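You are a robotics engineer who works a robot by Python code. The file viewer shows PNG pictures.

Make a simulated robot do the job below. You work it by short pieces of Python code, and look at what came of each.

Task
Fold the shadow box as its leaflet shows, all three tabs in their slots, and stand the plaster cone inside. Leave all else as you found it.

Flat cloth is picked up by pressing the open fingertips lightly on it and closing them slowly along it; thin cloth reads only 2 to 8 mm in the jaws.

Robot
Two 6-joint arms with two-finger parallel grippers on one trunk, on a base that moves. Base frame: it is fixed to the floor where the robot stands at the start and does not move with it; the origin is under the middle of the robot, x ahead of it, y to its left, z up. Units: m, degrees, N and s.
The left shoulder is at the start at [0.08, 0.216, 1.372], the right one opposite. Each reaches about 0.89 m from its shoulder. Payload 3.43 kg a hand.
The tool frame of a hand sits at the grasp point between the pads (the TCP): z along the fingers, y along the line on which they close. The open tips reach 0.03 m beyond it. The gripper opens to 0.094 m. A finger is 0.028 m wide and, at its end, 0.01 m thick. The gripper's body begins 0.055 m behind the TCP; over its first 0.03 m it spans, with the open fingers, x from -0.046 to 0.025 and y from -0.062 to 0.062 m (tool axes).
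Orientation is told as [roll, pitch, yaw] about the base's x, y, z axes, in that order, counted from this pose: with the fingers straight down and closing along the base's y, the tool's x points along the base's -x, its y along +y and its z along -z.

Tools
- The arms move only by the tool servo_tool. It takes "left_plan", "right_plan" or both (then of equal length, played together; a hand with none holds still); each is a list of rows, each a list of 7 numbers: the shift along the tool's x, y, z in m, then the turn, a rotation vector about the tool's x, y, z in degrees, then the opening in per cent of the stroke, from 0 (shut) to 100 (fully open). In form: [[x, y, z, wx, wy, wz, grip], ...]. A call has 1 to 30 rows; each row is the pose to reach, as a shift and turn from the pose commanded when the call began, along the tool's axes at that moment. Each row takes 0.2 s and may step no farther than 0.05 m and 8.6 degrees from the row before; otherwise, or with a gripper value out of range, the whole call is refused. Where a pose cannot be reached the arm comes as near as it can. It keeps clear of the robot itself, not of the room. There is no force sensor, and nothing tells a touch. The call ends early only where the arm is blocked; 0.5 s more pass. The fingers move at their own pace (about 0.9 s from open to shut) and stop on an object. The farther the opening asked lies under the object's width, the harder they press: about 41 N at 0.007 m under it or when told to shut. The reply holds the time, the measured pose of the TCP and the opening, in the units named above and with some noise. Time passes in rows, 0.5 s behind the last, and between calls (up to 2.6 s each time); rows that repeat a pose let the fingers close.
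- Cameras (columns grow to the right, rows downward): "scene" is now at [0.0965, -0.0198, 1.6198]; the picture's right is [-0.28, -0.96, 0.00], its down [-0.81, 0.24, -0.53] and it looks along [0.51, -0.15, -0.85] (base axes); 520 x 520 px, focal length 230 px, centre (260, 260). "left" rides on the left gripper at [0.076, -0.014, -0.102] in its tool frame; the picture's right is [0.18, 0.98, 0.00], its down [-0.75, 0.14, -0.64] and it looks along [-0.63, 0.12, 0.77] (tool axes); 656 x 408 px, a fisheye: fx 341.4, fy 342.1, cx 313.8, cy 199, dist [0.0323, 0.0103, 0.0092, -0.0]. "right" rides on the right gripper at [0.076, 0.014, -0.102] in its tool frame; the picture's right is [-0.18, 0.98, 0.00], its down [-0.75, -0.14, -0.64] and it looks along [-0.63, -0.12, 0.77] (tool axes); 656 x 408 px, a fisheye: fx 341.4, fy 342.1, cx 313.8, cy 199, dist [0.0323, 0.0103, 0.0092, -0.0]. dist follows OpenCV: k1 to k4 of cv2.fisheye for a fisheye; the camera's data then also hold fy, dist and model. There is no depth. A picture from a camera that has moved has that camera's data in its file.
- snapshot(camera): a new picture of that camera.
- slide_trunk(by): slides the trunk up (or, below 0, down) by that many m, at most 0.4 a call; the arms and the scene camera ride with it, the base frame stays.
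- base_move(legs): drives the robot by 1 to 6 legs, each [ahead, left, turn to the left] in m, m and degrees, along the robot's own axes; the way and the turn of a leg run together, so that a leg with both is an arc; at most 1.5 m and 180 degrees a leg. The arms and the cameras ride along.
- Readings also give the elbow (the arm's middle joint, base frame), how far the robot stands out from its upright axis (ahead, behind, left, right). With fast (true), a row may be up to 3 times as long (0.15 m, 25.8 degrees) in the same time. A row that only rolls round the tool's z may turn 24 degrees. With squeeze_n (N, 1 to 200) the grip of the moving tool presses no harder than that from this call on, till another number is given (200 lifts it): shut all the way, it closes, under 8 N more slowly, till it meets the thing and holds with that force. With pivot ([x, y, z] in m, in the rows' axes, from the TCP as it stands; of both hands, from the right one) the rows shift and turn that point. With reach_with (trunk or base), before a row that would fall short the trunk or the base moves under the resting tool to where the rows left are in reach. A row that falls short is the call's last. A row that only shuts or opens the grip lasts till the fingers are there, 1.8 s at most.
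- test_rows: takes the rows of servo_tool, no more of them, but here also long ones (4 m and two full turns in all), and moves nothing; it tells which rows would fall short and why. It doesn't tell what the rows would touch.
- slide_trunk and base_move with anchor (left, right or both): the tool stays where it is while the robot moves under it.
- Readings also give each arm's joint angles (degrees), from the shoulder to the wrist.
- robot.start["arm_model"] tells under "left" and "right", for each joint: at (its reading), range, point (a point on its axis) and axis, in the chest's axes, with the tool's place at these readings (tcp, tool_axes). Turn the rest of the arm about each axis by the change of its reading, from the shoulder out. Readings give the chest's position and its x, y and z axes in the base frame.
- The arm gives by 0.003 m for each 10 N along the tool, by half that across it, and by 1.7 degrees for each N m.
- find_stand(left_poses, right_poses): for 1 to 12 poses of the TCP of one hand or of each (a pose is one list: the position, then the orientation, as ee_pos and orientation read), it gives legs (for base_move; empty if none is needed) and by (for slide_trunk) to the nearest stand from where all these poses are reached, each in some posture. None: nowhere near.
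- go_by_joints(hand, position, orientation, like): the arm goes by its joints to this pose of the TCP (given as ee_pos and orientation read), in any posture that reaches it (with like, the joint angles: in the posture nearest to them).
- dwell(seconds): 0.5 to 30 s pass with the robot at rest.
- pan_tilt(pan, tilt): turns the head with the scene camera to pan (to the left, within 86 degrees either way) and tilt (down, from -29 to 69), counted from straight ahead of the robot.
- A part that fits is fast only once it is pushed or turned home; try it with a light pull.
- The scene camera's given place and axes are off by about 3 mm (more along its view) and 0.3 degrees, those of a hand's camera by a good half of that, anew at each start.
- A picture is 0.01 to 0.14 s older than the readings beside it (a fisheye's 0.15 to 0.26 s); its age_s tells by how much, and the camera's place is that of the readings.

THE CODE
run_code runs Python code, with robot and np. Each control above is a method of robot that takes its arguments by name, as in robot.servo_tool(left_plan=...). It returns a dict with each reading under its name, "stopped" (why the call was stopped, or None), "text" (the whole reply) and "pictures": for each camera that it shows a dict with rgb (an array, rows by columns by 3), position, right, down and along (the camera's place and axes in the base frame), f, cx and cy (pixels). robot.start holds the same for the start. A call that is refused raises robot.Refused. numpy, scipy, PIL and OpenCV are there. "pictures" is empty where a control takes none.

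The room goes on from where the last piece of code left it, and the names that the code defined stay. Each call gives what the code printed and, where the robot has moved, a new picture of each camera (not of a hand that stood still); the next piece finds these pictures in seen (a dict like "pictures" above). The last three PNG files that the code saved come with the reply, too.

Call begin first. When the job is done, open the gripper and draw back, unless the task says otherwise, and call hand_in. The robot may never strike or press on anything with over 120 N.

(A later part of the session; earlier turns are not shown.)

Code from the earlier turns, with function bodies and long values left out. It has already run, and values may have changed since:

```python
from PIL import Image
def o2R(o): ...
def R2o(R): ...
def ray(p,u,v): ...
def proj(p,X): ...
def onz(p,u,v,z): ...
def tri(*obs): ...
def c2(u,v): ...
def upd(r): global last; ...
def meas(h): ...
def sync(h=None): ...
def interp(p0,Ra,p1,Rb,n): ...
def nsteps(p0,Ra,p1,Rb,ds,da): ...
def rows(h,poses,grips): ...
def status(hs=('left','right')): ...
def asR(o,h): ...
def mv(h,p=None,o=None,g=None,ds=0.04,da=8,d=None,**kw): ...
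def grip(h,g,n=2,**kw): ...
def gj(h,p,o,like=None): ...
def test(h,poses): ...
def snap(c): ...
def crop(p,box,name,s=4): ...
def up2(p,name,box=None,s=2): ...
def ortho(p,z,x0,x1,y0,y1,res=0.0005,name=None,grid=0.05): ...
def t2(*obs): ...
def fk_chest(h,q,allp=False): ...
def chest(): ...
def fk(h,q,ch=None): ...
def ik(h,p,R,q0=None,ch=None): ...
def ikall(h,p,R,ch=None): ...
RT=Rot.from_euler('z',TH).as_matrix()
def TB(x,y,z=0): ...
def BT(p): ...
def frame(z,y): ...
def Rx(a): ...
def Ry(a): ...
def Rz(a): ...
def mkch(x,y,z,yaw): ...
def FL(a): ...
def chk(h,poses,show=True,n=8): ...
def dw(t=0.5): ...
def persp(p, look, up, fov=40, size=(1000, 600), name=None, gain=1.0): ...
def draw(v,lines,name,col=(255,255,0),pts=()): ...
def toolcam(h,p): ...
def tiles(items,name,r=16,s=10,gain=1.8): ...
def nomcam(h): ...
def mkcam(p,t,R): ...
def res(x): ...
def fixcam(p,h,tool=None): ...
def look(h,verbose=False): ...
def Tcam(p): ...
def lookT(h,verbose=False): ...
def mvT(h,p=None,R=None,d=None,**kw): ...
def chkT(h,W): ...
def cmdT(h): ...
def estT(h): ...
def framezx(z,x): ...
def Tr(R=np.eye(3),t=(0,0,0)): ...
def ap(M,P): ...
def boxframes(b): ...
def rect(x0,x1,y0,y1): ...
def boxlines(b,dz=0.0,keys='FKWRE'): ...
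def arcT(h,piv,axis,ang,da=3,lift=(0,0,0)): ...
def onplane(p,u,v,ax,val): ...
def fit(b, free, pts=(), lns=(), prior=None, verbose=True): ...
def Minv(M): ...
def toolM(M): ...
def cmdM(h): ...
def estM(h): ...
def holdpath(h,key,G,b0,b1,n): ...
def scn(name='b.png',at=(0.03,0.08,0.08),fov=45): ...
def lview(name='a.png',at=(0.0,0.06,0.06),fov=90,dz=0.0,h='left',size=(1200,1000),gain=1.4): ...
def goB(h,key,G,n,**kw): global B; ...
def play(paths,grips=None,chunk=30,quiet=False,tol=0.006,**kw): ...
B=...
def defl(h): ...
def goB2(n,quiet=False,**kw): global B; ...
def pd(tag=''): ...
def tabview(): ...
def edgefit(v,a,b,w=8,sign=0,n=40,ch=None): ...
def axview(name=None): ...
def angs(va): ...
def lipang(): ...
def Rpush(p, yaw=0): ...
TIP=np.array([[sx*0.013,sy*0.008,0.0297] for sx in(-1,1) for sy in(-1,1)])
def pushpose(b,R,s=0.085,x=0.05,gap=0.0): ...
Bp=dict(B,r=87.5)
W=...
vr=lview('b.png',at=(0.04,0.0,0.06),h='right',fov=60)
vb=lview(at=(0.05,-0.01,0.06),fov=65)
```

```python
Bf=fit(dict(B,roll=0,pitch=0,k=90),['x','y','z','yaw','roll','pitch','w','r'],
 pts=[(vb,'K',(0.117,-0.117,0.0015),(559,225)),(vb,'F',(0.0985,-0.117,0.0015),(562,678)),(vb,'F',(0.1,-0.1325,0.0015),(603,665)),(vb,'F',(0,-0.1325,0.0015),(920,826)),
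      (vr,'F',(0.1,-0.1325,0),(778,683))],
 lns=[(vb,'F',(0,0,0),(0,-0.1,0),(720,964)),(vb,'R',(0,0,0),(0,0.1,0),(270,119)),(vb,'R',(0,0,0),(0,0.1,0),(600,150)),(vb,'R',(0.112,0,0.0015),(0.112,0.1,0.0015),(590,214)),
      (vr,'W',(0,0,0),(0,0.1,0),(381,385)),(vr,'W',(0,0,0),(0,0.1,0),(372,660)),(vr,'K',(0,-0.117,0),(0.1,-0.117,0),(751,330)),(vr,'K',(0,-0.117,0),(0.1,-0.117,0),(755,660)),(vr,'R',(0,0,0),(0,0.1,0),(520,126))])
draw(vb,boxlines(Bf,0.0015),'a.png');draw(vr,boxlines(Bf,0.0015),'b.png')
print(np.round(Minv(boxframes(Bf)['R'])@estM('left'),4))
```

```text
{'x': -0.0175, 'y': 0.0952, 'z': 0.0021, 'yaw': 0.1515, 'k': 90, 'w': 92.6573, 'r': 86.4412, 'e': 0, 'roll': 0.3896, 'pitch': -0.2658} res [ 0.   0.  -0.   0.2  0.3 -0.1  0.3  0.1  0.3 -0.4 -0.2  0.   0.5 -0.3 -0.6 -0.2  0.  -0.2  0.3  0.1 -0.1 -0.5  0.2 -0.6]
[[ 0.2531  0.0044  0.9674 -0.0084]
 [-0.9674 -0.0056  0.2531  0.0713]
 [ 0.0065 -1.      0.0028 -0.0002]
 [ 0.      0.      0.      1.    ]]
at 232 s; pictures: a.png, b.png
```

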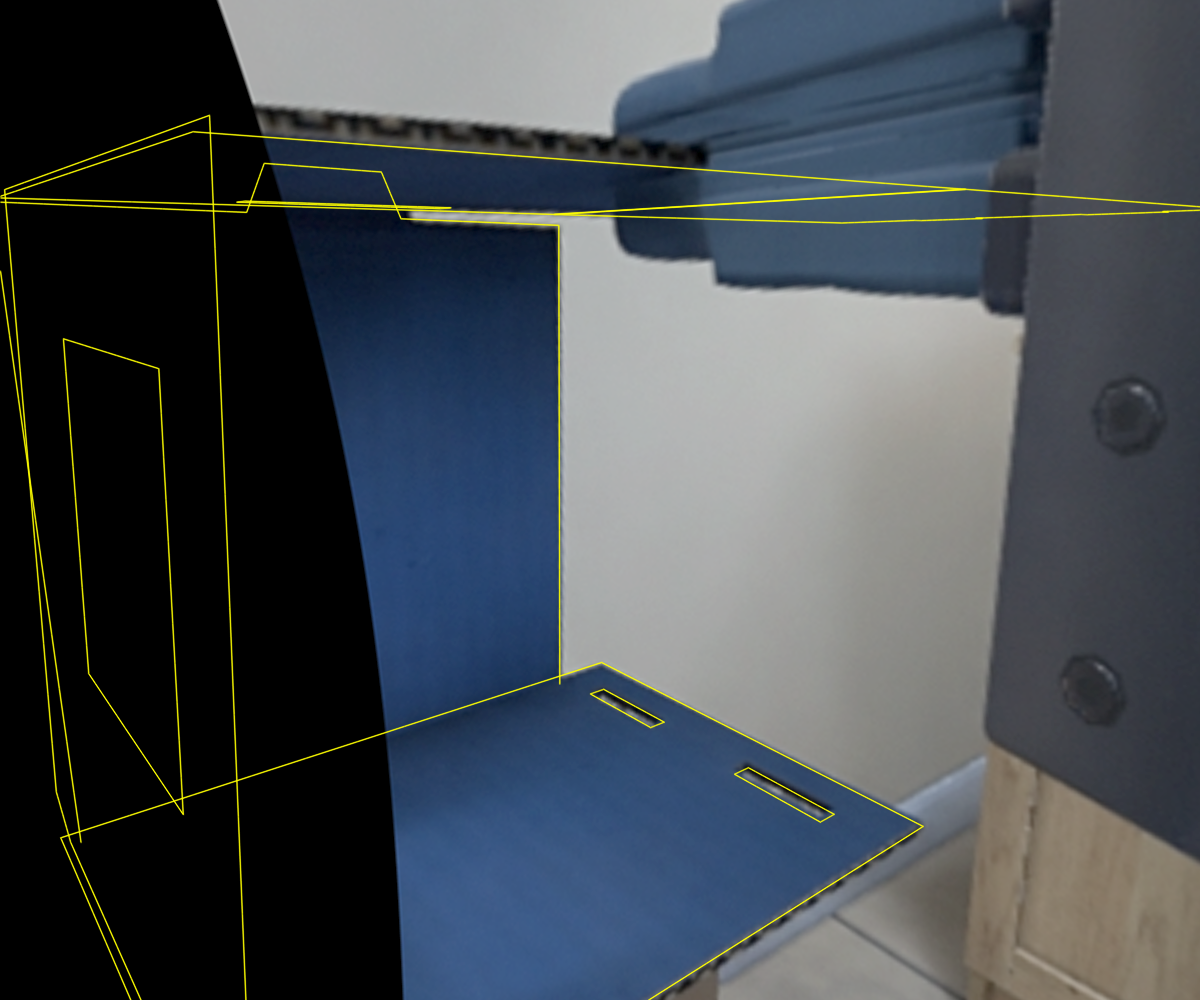

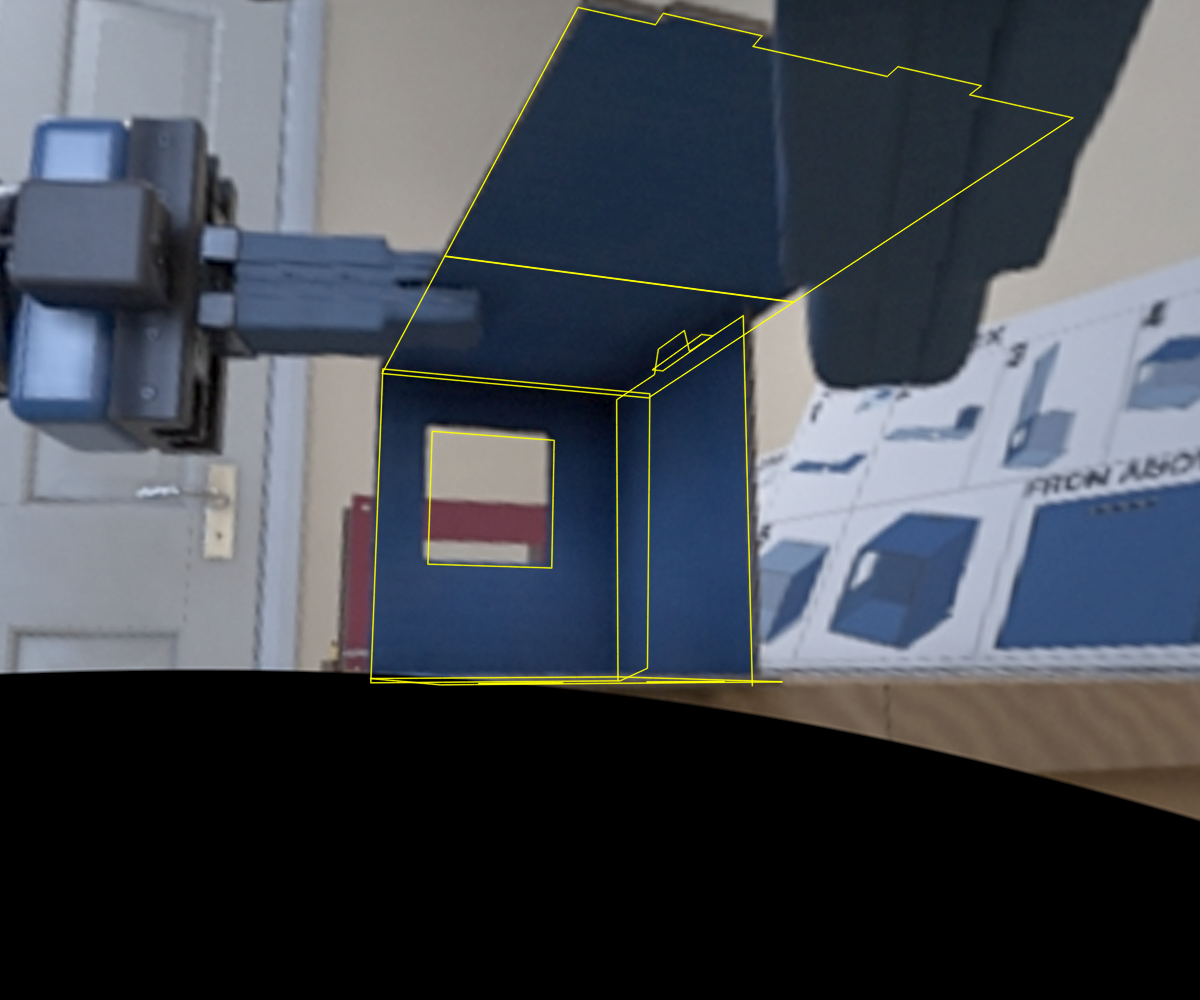

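```python
B=dict(x=-0.018,y=0.095,z=0.002,yaw=0.2,k=90,w=91,r=88,e=0)
GRc=Minv(boxframes(B)['R'])@cmdM('left');print(np.round(GRc[:3,3],4))
def goL(n,**kw):
    global B
    Bn=dict(B,**kw);play({'left':holdpath('left','R',GRc,B,Bn,n)},quiet=True);B=Bn
goL(2,r=86.8);pd()
def pitch_e(e): return 18+12*min(e,90)/90
def pushto(e,n,s=0.085,quiet=True):
    global B
    P=[]
    for ee in np.linspace(B['e'],e,n+1)[1:]:
        p,R=pushpose(dict(B,e=ee),Rpush(pitch_e(ee),-30),s=s);P.append((TB(*p),RT@R))
    play({'right':P},quiet=quiet);B['e']=e
mvT('right',*pushpose(B,Rpush(18,-30)),ds=0.005,quiet=True)
pushto(35,12);pd();vs=scn(at=(0.03,-0.02,0.08),fov=35)
pushto(70,12);dw();pd()
vb=lview(at=(0.05,-0.01,0.05),fov=60);vr=lview('c.png',at=(0.03,-0.03,0.03),h='right',fov=60)
```

```text
[-0.0097  0.0749 -0.    ]
 L [ 0.6 -0.7 -0.1] [-0.1  -0.17  0.16] 0.0017 | R [-0.5  0.6  1.2] [ 0.32 -0.04 -0.26] 0.0
 L [ 1.5 -0.4  0.1] [ 0.13 -0.01  0.15] 0.0017 | R [-0.2  0.4  0.6] [ 0.3  -0.13 -0.2 ] 0.0
 L [1.5 0.1 0.4] [ 0.12 -0.11  0.35] 0.0017 | R [ 0.3 -0.4  0.5] [ 0.19 -0.49 -0.39] 0.0
left vs cmd mm: cam [ 0.7  1.7 -1.6] ee [ 1.7 -0.2  0.4] fk [ 1.2 -0.5  0.3]
right vs cmd mm: cam [-0.1 -0.   0.4] ee [-0.   0.2 -0.8] fk [ 0.3 -1.1  1.7]
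at 239 s; pictures: scene, right, b.png, a.png, c.png
```

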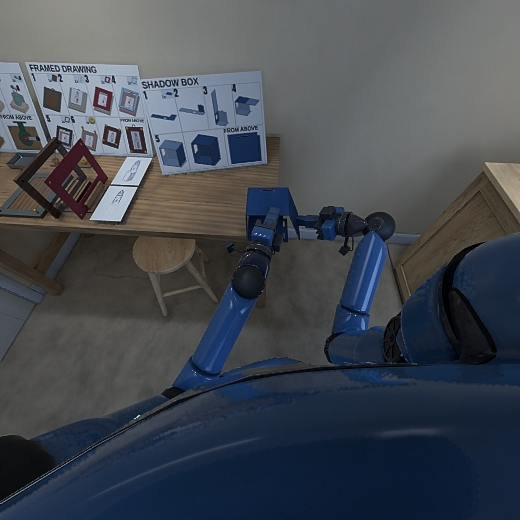

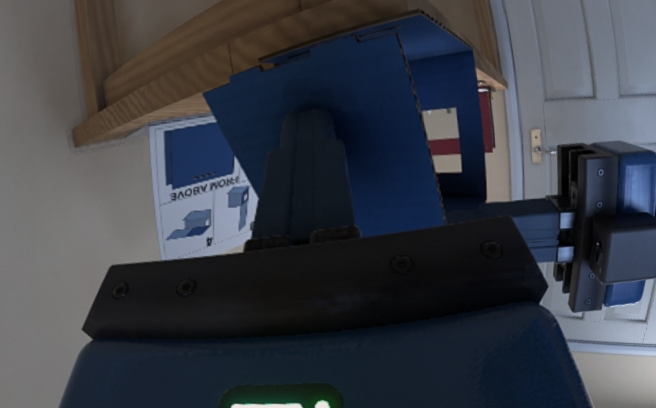

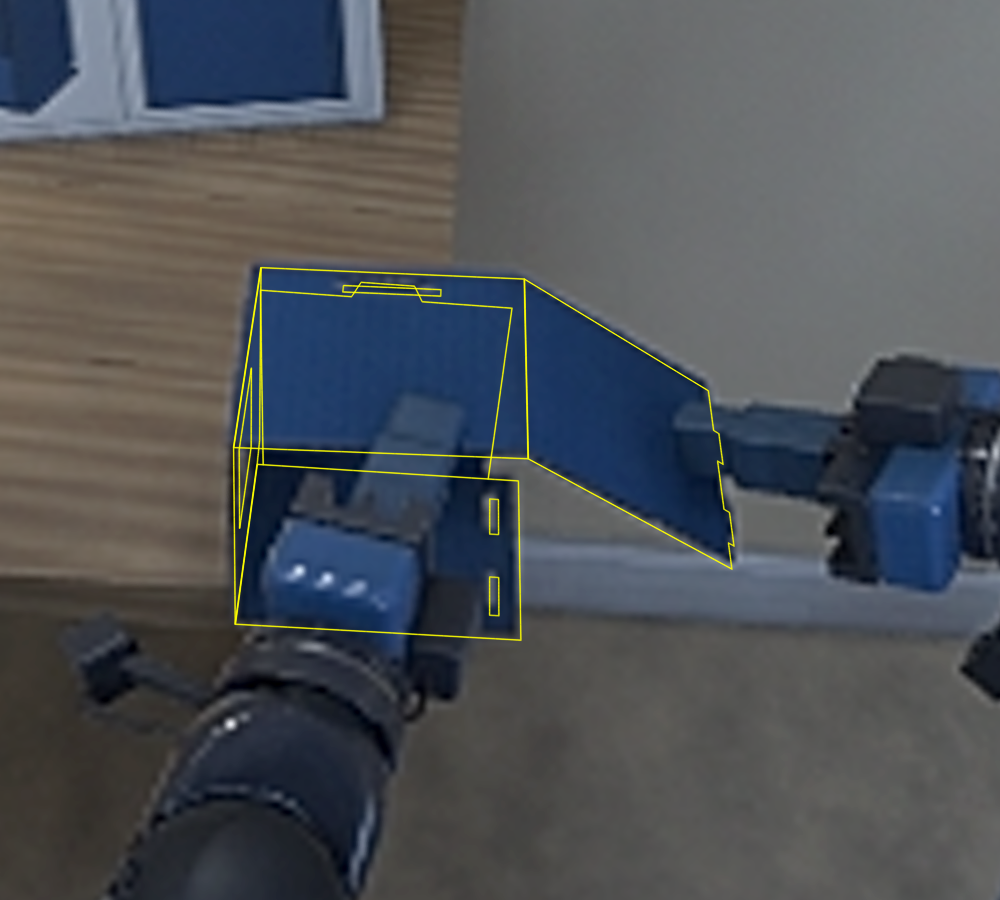

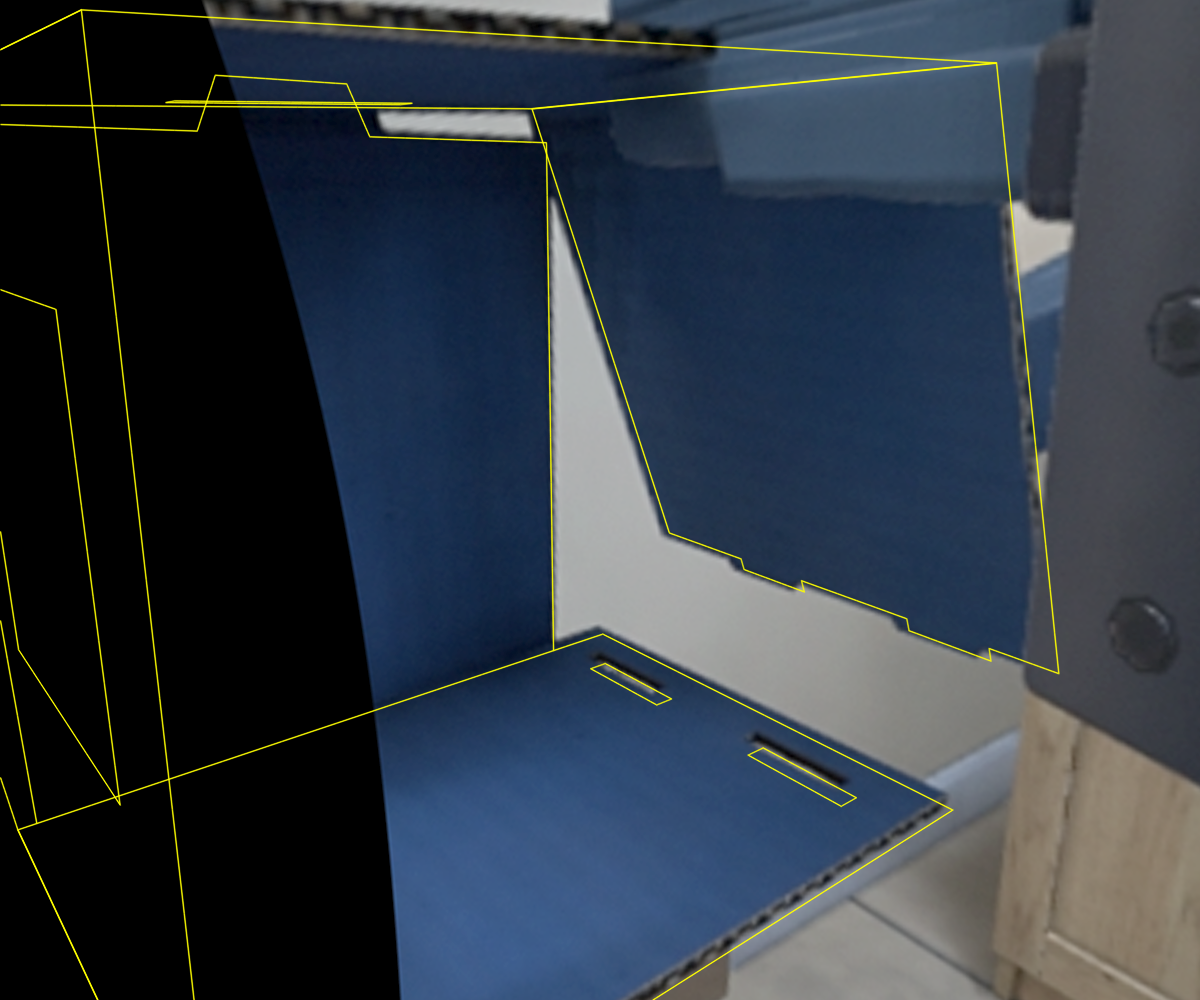

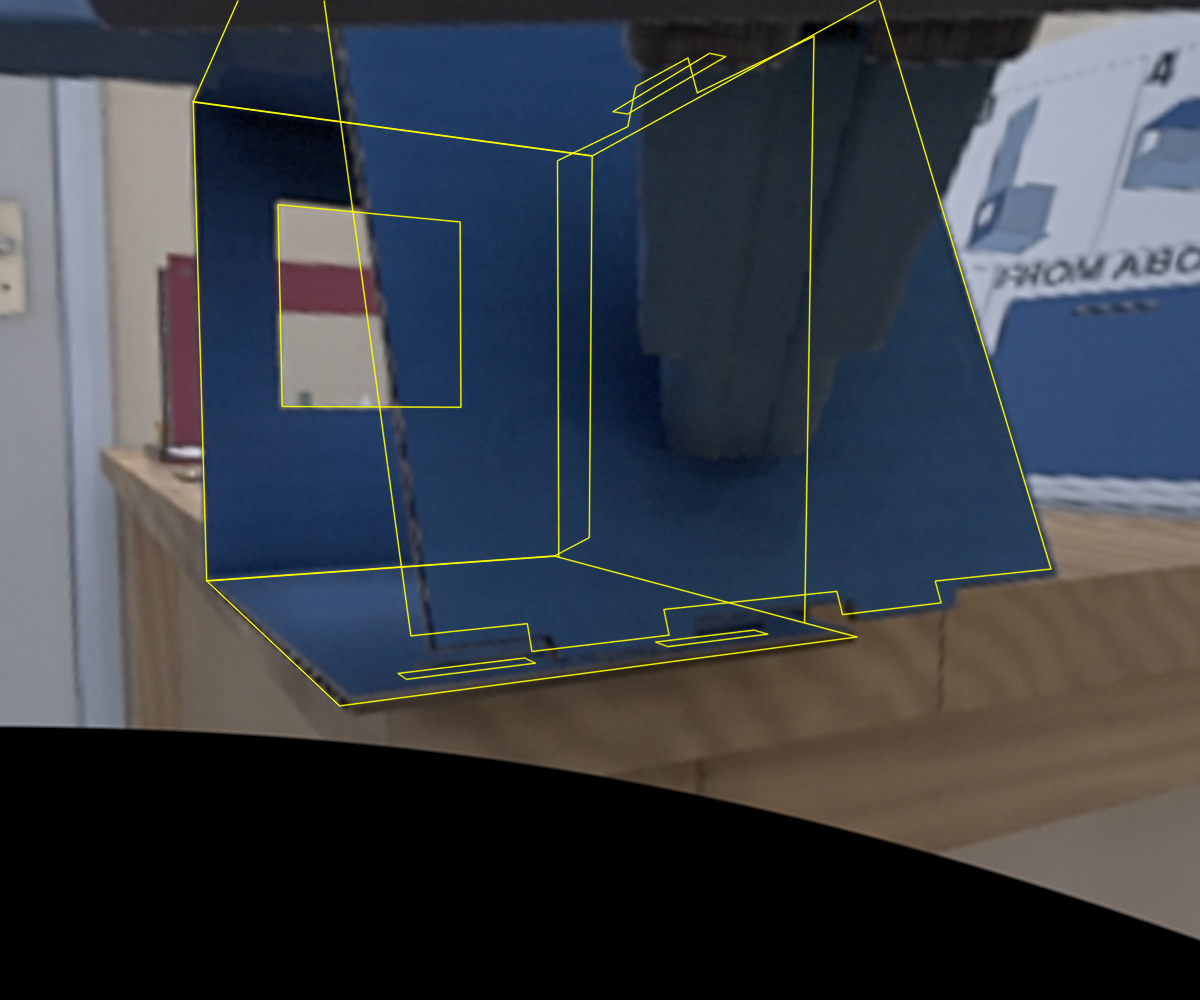

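```python
def close2(name='a.png'):
    Pl=lookT('left');Pr=lookT('right');at=ap(boxframes(B)['F'],[0.05,-0.12,0.004])
    v1=persp(Pl,at,[0,0,1],28,(1300,700),gain=2.2);v2=persp(Pr,at,[0,0,1],44,(1300,420),gain=2.2)
    Image.fromarray(np.vstack([v1['rgb'],v2['rgb']])).save(name);return v1,v2
pushto(84,6);dw();pd();close2('a.png')
pushto(88,3);dw();pd();v1,v2=close2('b.png')
```

```text
L [1.6 0.1 0.3] [ 0.09 -0.04  0.34] 0.0017 | R [ 0.4 -0.6  0.7] [ 0.05 -0.5   0.09] 0.0
 L [1.5 0.  0.6] [ 0.08 -0.09  0.27] 0.0017 | R [ 0.3 -0.3  0.9] [ 0.04 -0.24  0.19] 0.0
at 243 s; pictures: scene, right, a.png, b.png
```

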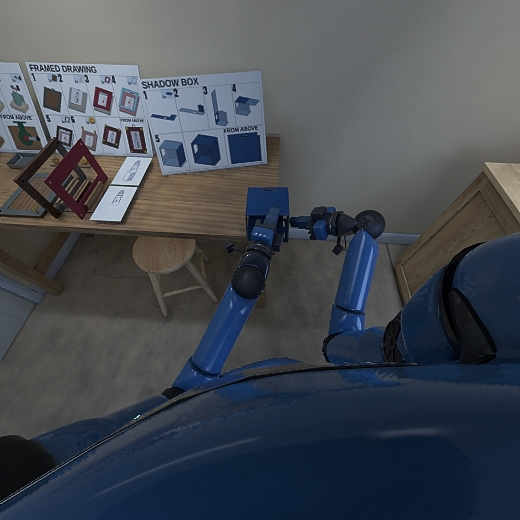

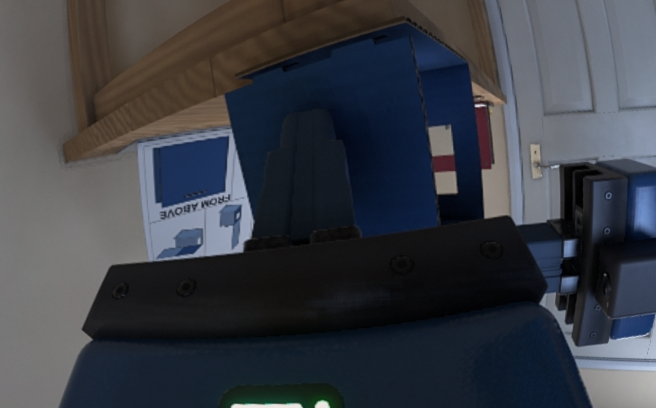

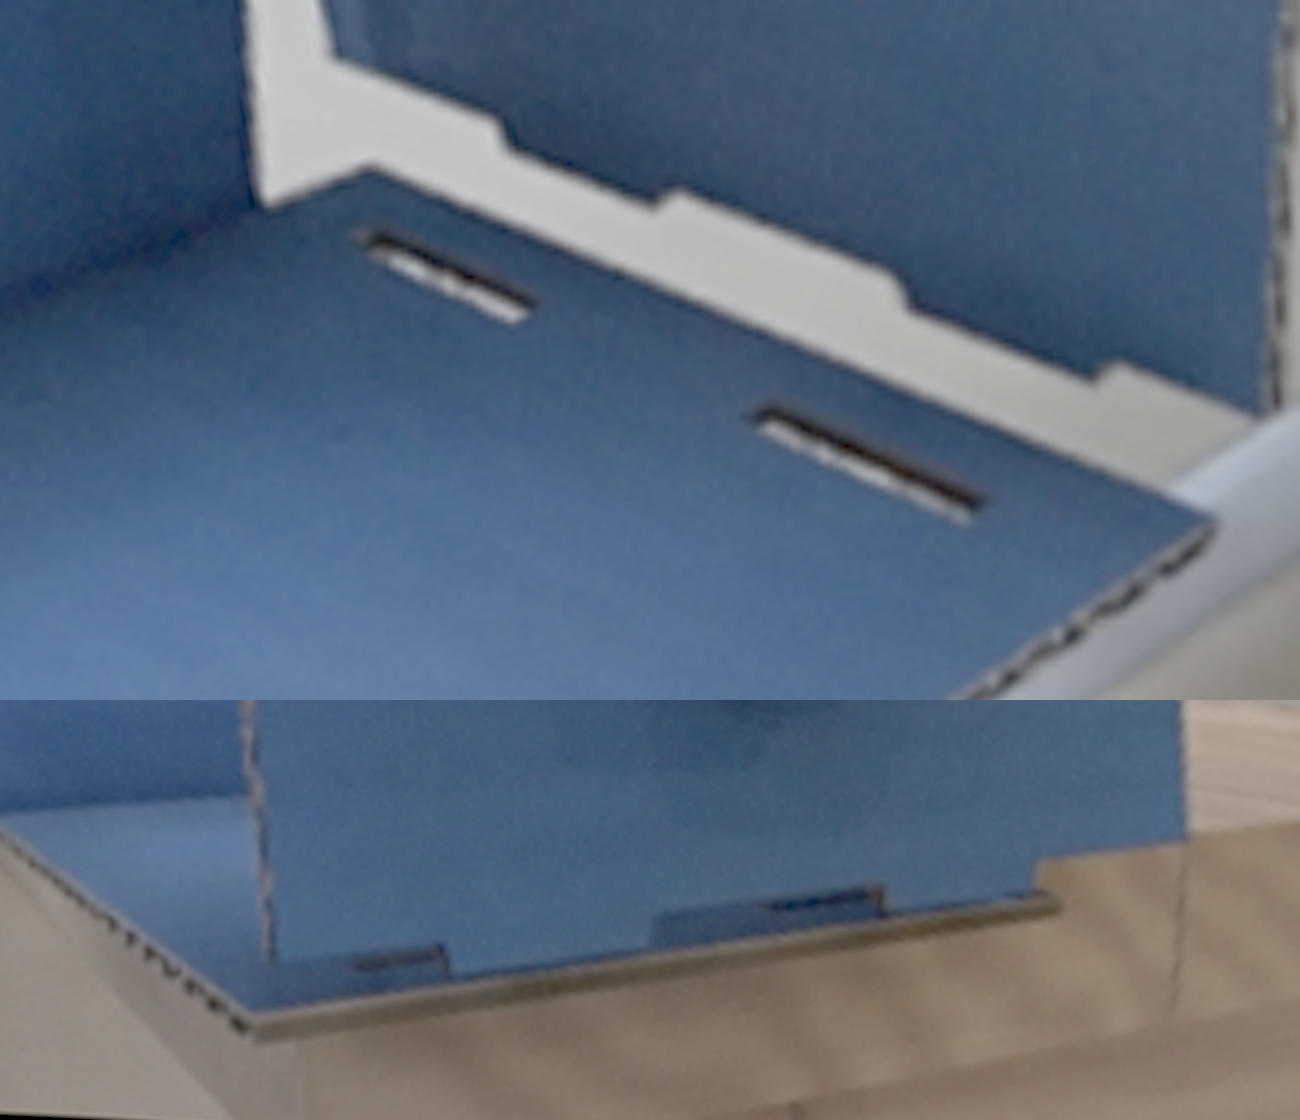

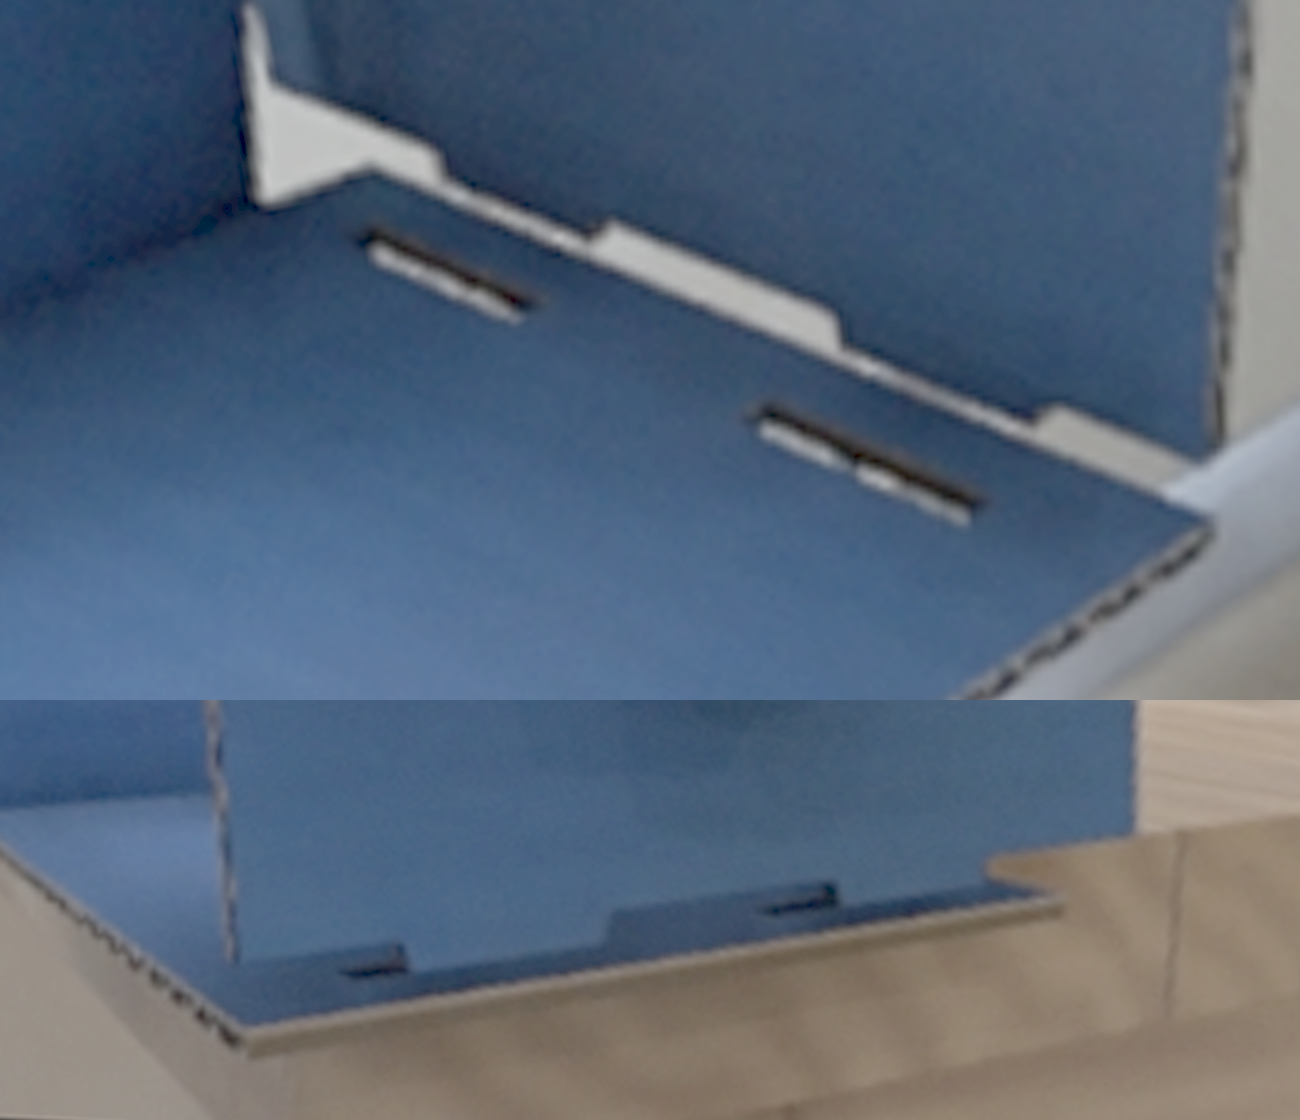

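```python
def inF(v,u,w,x=0.0,b=None):
    M=Minv(boxframes(b or B)['F']);o,d=ray(v,u,w);o=ap(M,o);d=M[:3,:3]@d;return np.round((o+d*(x-o[0])/d[0])*1000,1)
Bf=fit(dict(B,roll=0,pitch=0),['x','y','z'],pts=[(v1,'F',(0,-0.1325,0.0015),(1213,520)),(v1,'F',(0.1,-0.1325,0.0015),(372,164)),(v1,'F',(0.0985,-0.117,0.0015),(262,208))])
def onF(v,u,w,z=0.0015,b=None):
    M=Minv(boxframes(b or B)['F']);o,d=ray(v,u,w);o=ap(M,o);d=M[:3,:3]@d;return np.round((o+d*(z-o[2])/d[2])*1000,1)
for uv in[(968,523),(988,500),(748,418),(770,399),(517,323),(543,302),(355,240),(376,226)]: print('slot',onF(v1,*uv,b=Bf))
print('front edge',inF(v1,1218,430,0,Bf),inF(v1,1241,20,0,Bf),'shoulder',inF(v1,1207,467,0,Bf))
for x,uv in[(0.016,(1032,429)),(0.034,(842,347)),(0.066,(590,238)),(0.084,(447,178))]: print('tab',inF(v1,*uv,x,Bf))
Bg=fit(dict(B,roll=0,pitch=0),['x','y','z'],pts=[(v2,'F',(0,-0.1325,0.0015),(247,1032-700)),(v2,'F',(0.1,-0.1325,0.0015),(1060,897-700)),(v2,'F',(0,-0.1325,-0.0015),(247,1056-700))])
print('right cam: front edge',inF(v2,231,955-700,0,Bg),inF(v2,213,10,0,Bg),'shoulder',inF(v2,238,964-700,0,Bg))
```

```text
{'x': -0.0156, 'y': 0.0938, 'z': 0.0018, 'yaw': 0.2, 'k': 90, 'w': 91, 'r': 86.8, 'e': 88, 'roll': 0, 'pitch': 0} res [ 0.   0.1 -0.1  0.  -0.1  0.2 -0.   0.1 -0.1]
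slot [  13.5 -119.1    1.5]
slot [  14.5 -123.     1.5]
slot [  36.9 -119.5    1.5]
slot [  37.8 -123.2    1.5]
slot [  63.2 -117.9    1.5]
slot [  64.6 -122.4    1.5]
slot [  86.8 -119.     1.5]
slot [  87.8 -122.4    1.5]
front edge [   0.  -131.8   10. ] [   0.  -128.4   43.9] shoulder [   0.  -130.8    7.1]
tab [  16.  -130.4    4.3]
tab [  34.  -127.9    6.1]
tab [  66.  -129.8    4.9]
tab [  84.  -128.4    5.8]
{'x': -0.0144, 'y': 0.1005, 'z': 0.0008, 'yaw': 0.2, 'k': 90, 'w': 91, 'r': 86.8, 'e': 88, 'roll': 0, 'pitch': 0} res [-0.   0.1  0.4 -0.  -0.1 -0.2  0.  -0.1 -0.3]
right cam: front edge [   0.  -129.3    7.4] [   0.  -128.3   29.2] shoulder [   0.  -131.2    7. ]
at 243 s; pictures: none, as the robot has not moved
```

```python
def gapm(v1):
    m,an,sd=edgefit(v1,(1190,535),(1010,675),w=14)
    return m
pushto(92,4);dw();pd();v1,v2=close2('b.png')
```

```text
L [1.6 0.2 0.4] [ 0.13 -0.06  0.32] 0.0017 | R [ 0.  -1.   0.7] [ 0.34 -0.35  0.13] 0.0
at 244 s; pictures: scene, right, b.png
```

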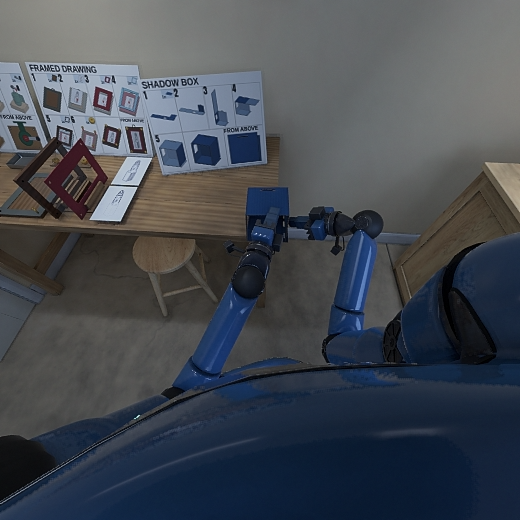

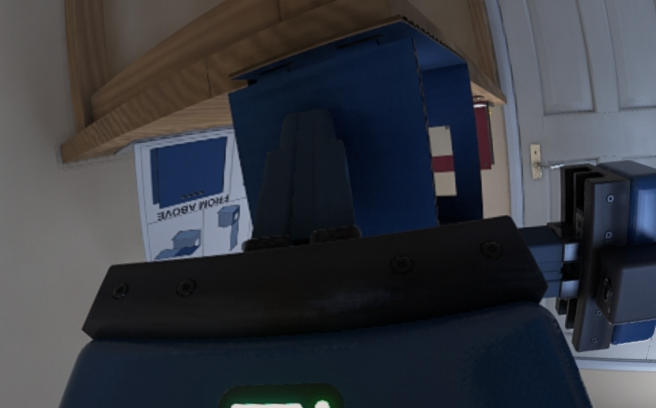

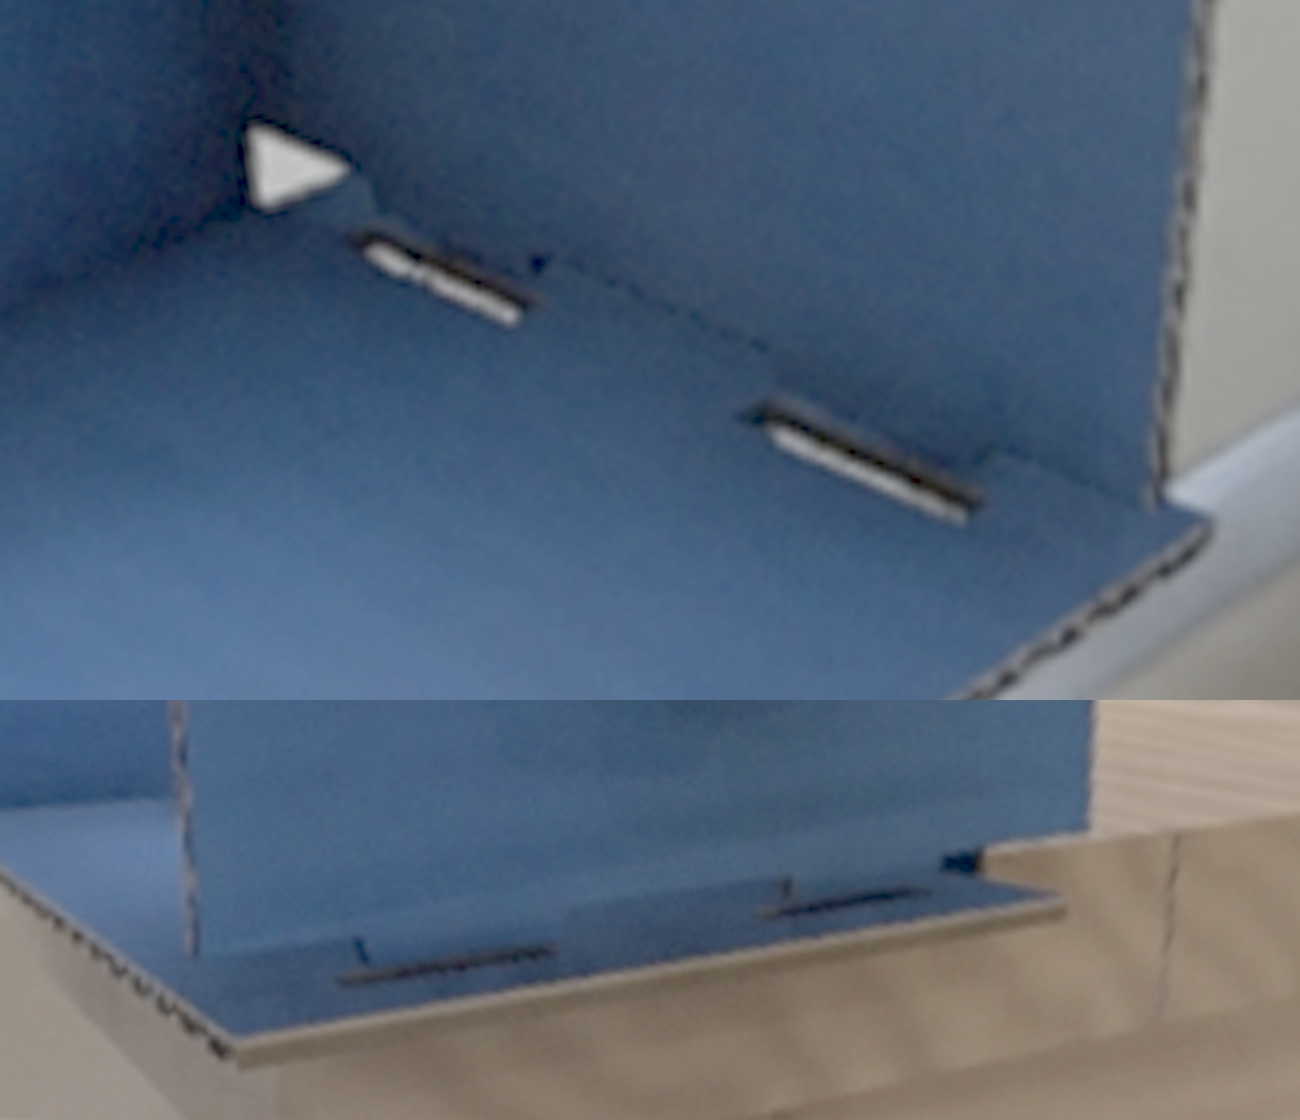

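```python
def meas_end(v1,u0):
    global Bf
    m,an,sd=edgefit(v1,(u0+38,60),(u0+2,440),w=12,sign=-1)  # outer silhouette of the end wall's front edge
    m2,an2,sd2=edgefit(v1,(u0+38,60),(u0+2,440),w=12,sign=1)
    return inF(v1,*m,0,Bf),inF(v1,*m2,0,Bf)
Bf=fit(dict(B,roll=0,pitch=0),['x','y','z'],pts=[(v1,'F',(0,-0.1325,0.0015),(1212,520)),(v1,'F',(0.0985,-0.117,0.0015),(262,211))])
print(inF(v1,1160,470,0,Bf),inF(v1,1201,20,0,Bf),'shoulder',inF(v1,1149,507,0,Bf))
for uv in[(968,523),(988,500),(748,418),(770,399)]: print('slot',onF(v1,*uv,b=Bf))
Bg=fit(dict(B,roll=0,pitch=0),['x','y','z'],pts=[(v2,'F',(0,-0.1325,0.0015),(240,1042-700)),(v2,'F',(0.1,-0.1325,0.0015),(1063,898-700)),(v2,'F',(0,-0.1325,-0.0015),(240,1066-700))])
print('right cam: front edge',inF(v2,192,945-700,0,Bg),inF(v2,177,10,0,Bg),'shoulder',inF(v2,199,957-700,0,Bg))
for uv in[(343,983),(553,952),(335,977),(760,913),(932,889)]: print('slot',onF(v2,uv[0],uv[1]-700,b=Bg))
```

```text
{'x': -0.0154, 'y': 0.0936, 'z': 0.0017, 'yaw': 0.2, 'k': 90, 'w': 91, 'r': 86.8, 'e': 92, 'roll': 0, 'pitch': 0} res [-0.  0. -0.  0. -0.  0.]
[   0.  -124.2    9.6] [   0.  -123.3   45.3] shoulder [   0.  -123.2    6.8]
slot [  13.4 -119.     1.5]
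slot [  14.4 -122.8    1.5]
slot [  36.8 -119.4    1.5]
slot [  37.7 -123.1    1.5]
{'x': -0.0145, 'y': 0.1004, 'z': 0.0004, 'yaw': 0.2, 'k': 90, 'w': 91, 'r': 86.8, 'e': 92, 'roll': 0, 'pitch': 0} res [-0.   0.2  0.5 -0.  -0.1 -0.2  0.  -0.1 -0.3]
right cam: front edge [   0.  -120.4    7. ] [   0.  -120.5   28.4] shoulder [   0.  -122.3    6.3]
slot [  14.1 -121.1    1.5]
slot [  37.  -121.5    1.5]
slot [  14.3 -118.6    1.5]
slot [  65.8 -118.4    1.5]
slot [  91.4 -119.2    1.5]
at 244 s; pictures: none, as the robot has not moved
```

```python
pushto(93.5,3);dw();pd();v1,v2=close2('b.png')
```

```text
L [1.6 0.2 0.4] [ 0.13 -0.06  0.32] 0.0017 | R [-0.2 -0.1  0.2] [ 0.32 -0.36  0.16] 0.0
at 245 s; pictures: scene, b.png
```

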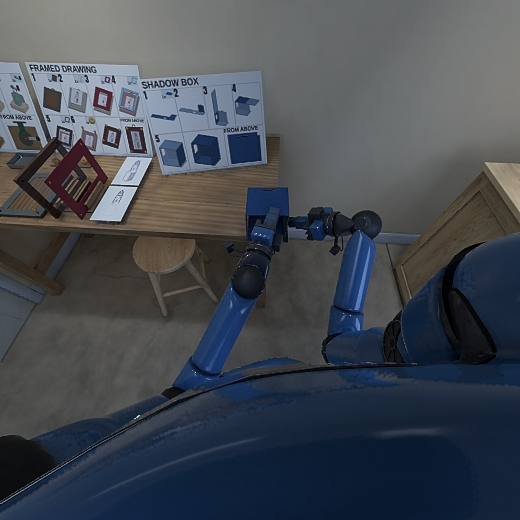

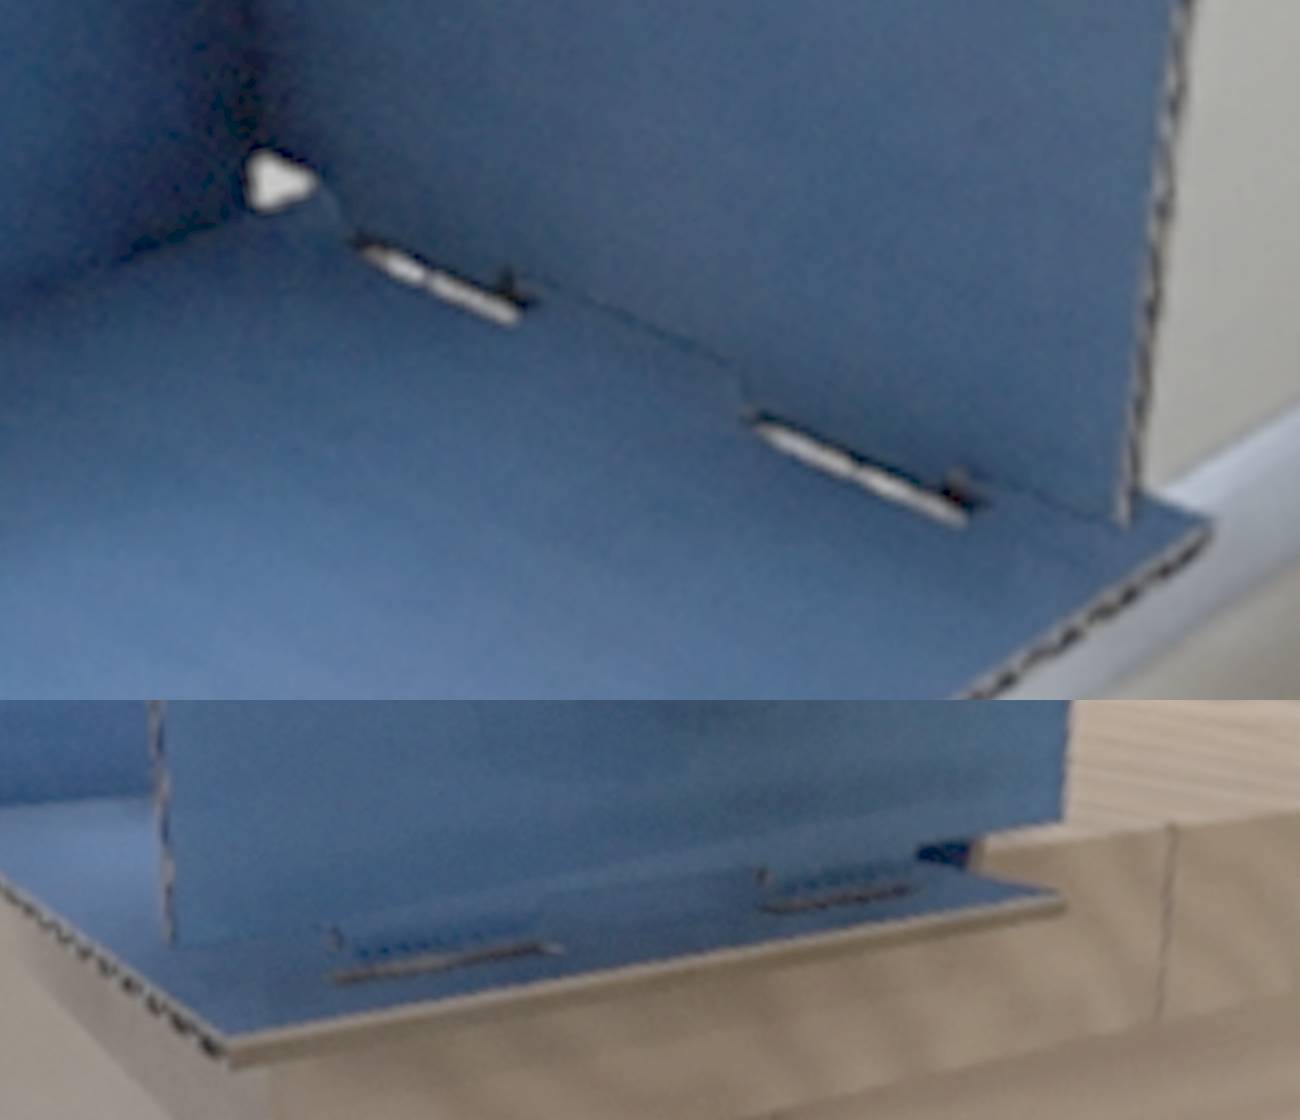

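```python
goL(2,r=87.8);dw();pd(87.8);v1,v2=close2('a.png')
goL(2,r=88.7);dw();pd(88.7);v1,v2=close2('b.png')
```

```text
87.8 L [ 1.6 -0.2  1.2] [ 0.11 -0.13  0.  ] 0.0017 | R [-0.1 -0.3 -0.2] [ 0.14 -0.33  0.16] 0.0
88.7 L [ 1.1 -0.3  1.1] [-0.23 -0.25  0.22] 0.0017 | R [ 0.  -0.4  0.2] [ 0.12 -0.4   0.11] 0.0
at 248 s; pictures: scene, a.png, b.png
```

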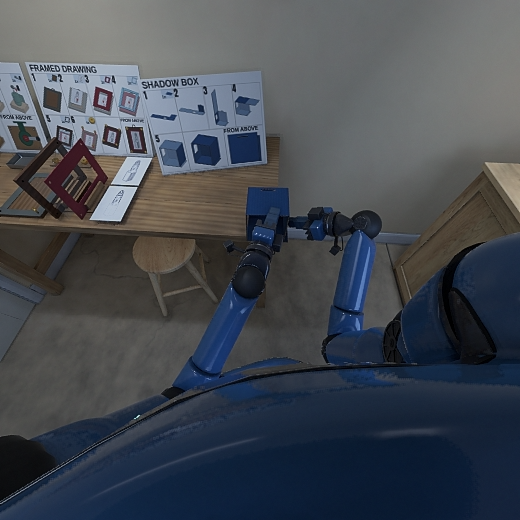

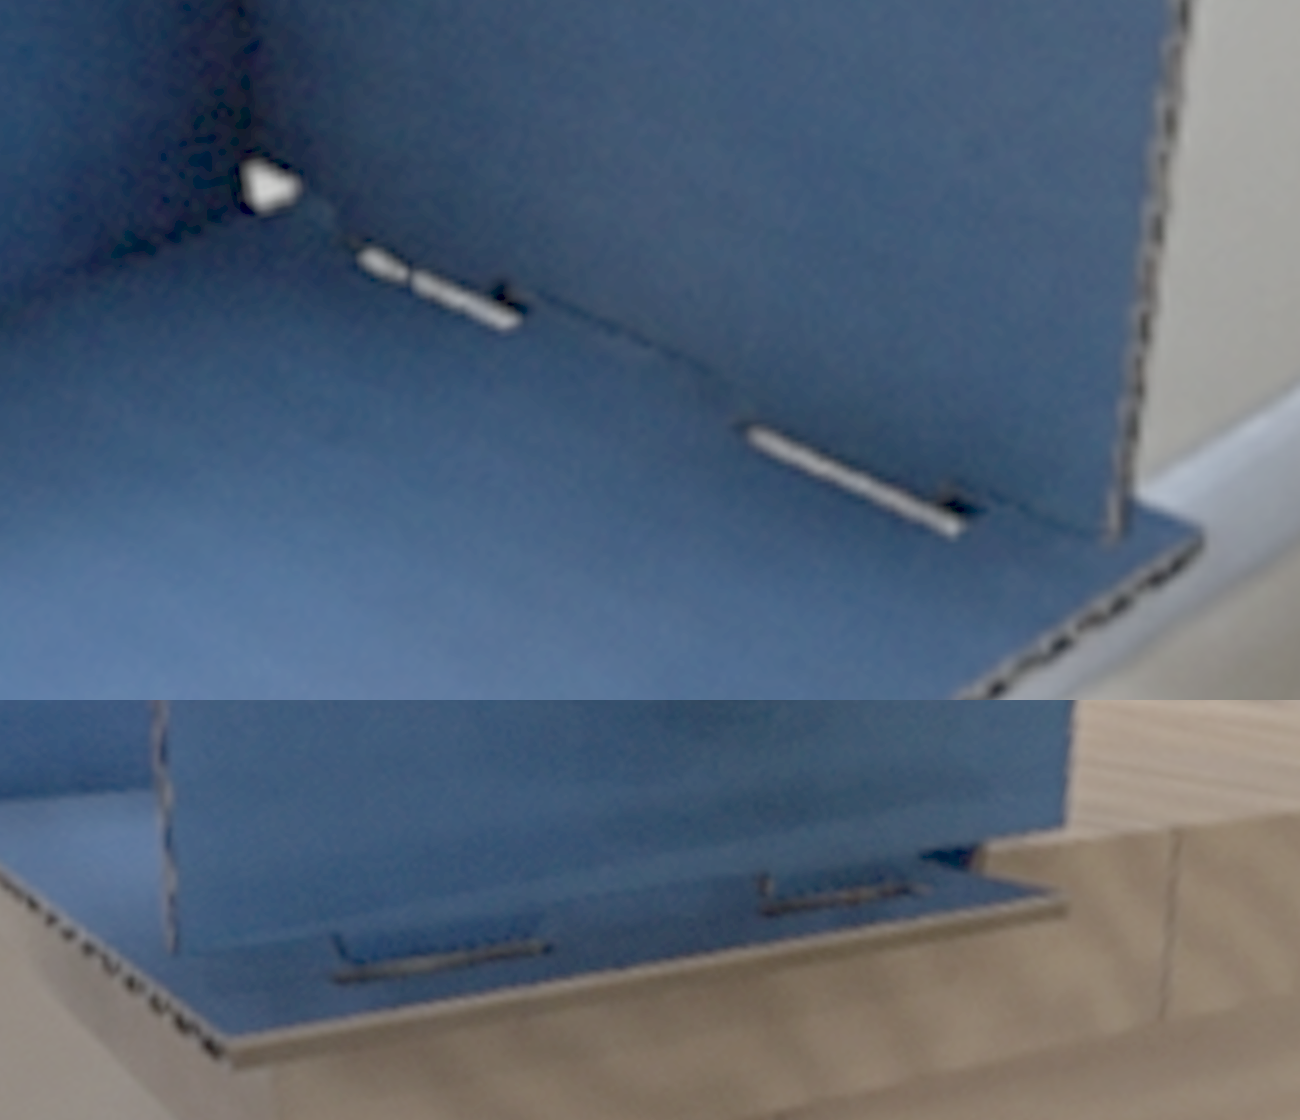

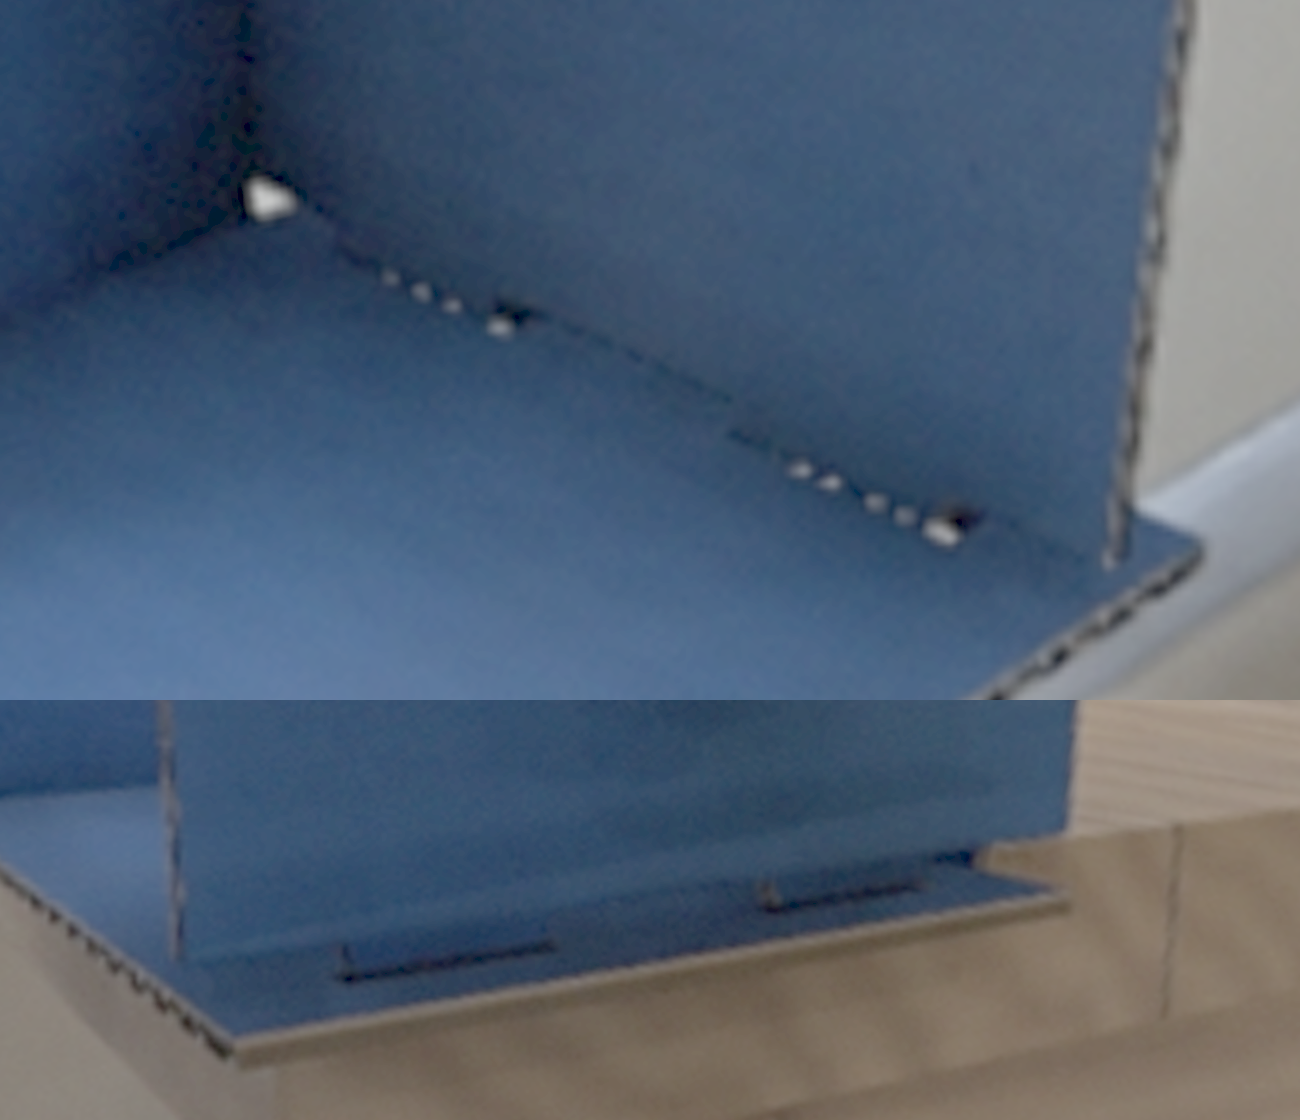

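```python
goL(2,r=89.5);dw();pd(89.5);v1,v2=close2('a.png')
if abs(defl('left')[1][0])<0.8:
    goL(2,r=90.2);dw();pd(90.2);v1,v2=close2('b.png')
vb=lview('c.png',at=(0.05,-0.01,0.06),fov=65)
```

```text
89.5 L [ 1.1 -0.8  1.8] [-0.27 -0.2  -0.11] 0.0017 | R [-0.4 -0.5 -0.1] [ 0.13 -0.36  0.11] 0.0
90.2 L [ 0.9 -0.6  2.9] [-0.51 -0.34 -0.1 ] 0.0017 | R [-0.4 -0.5 -0. ] [ 0.14 -0.36  0.11] 0.0
left vs cmd mm: cam [0.2 1.1 0.9] ee [ 0.4 -0.8  2.6] fk [ 0.8 -1.   3.2]
at 250 s; pictures: scene, a.png, b.png, c.png
```

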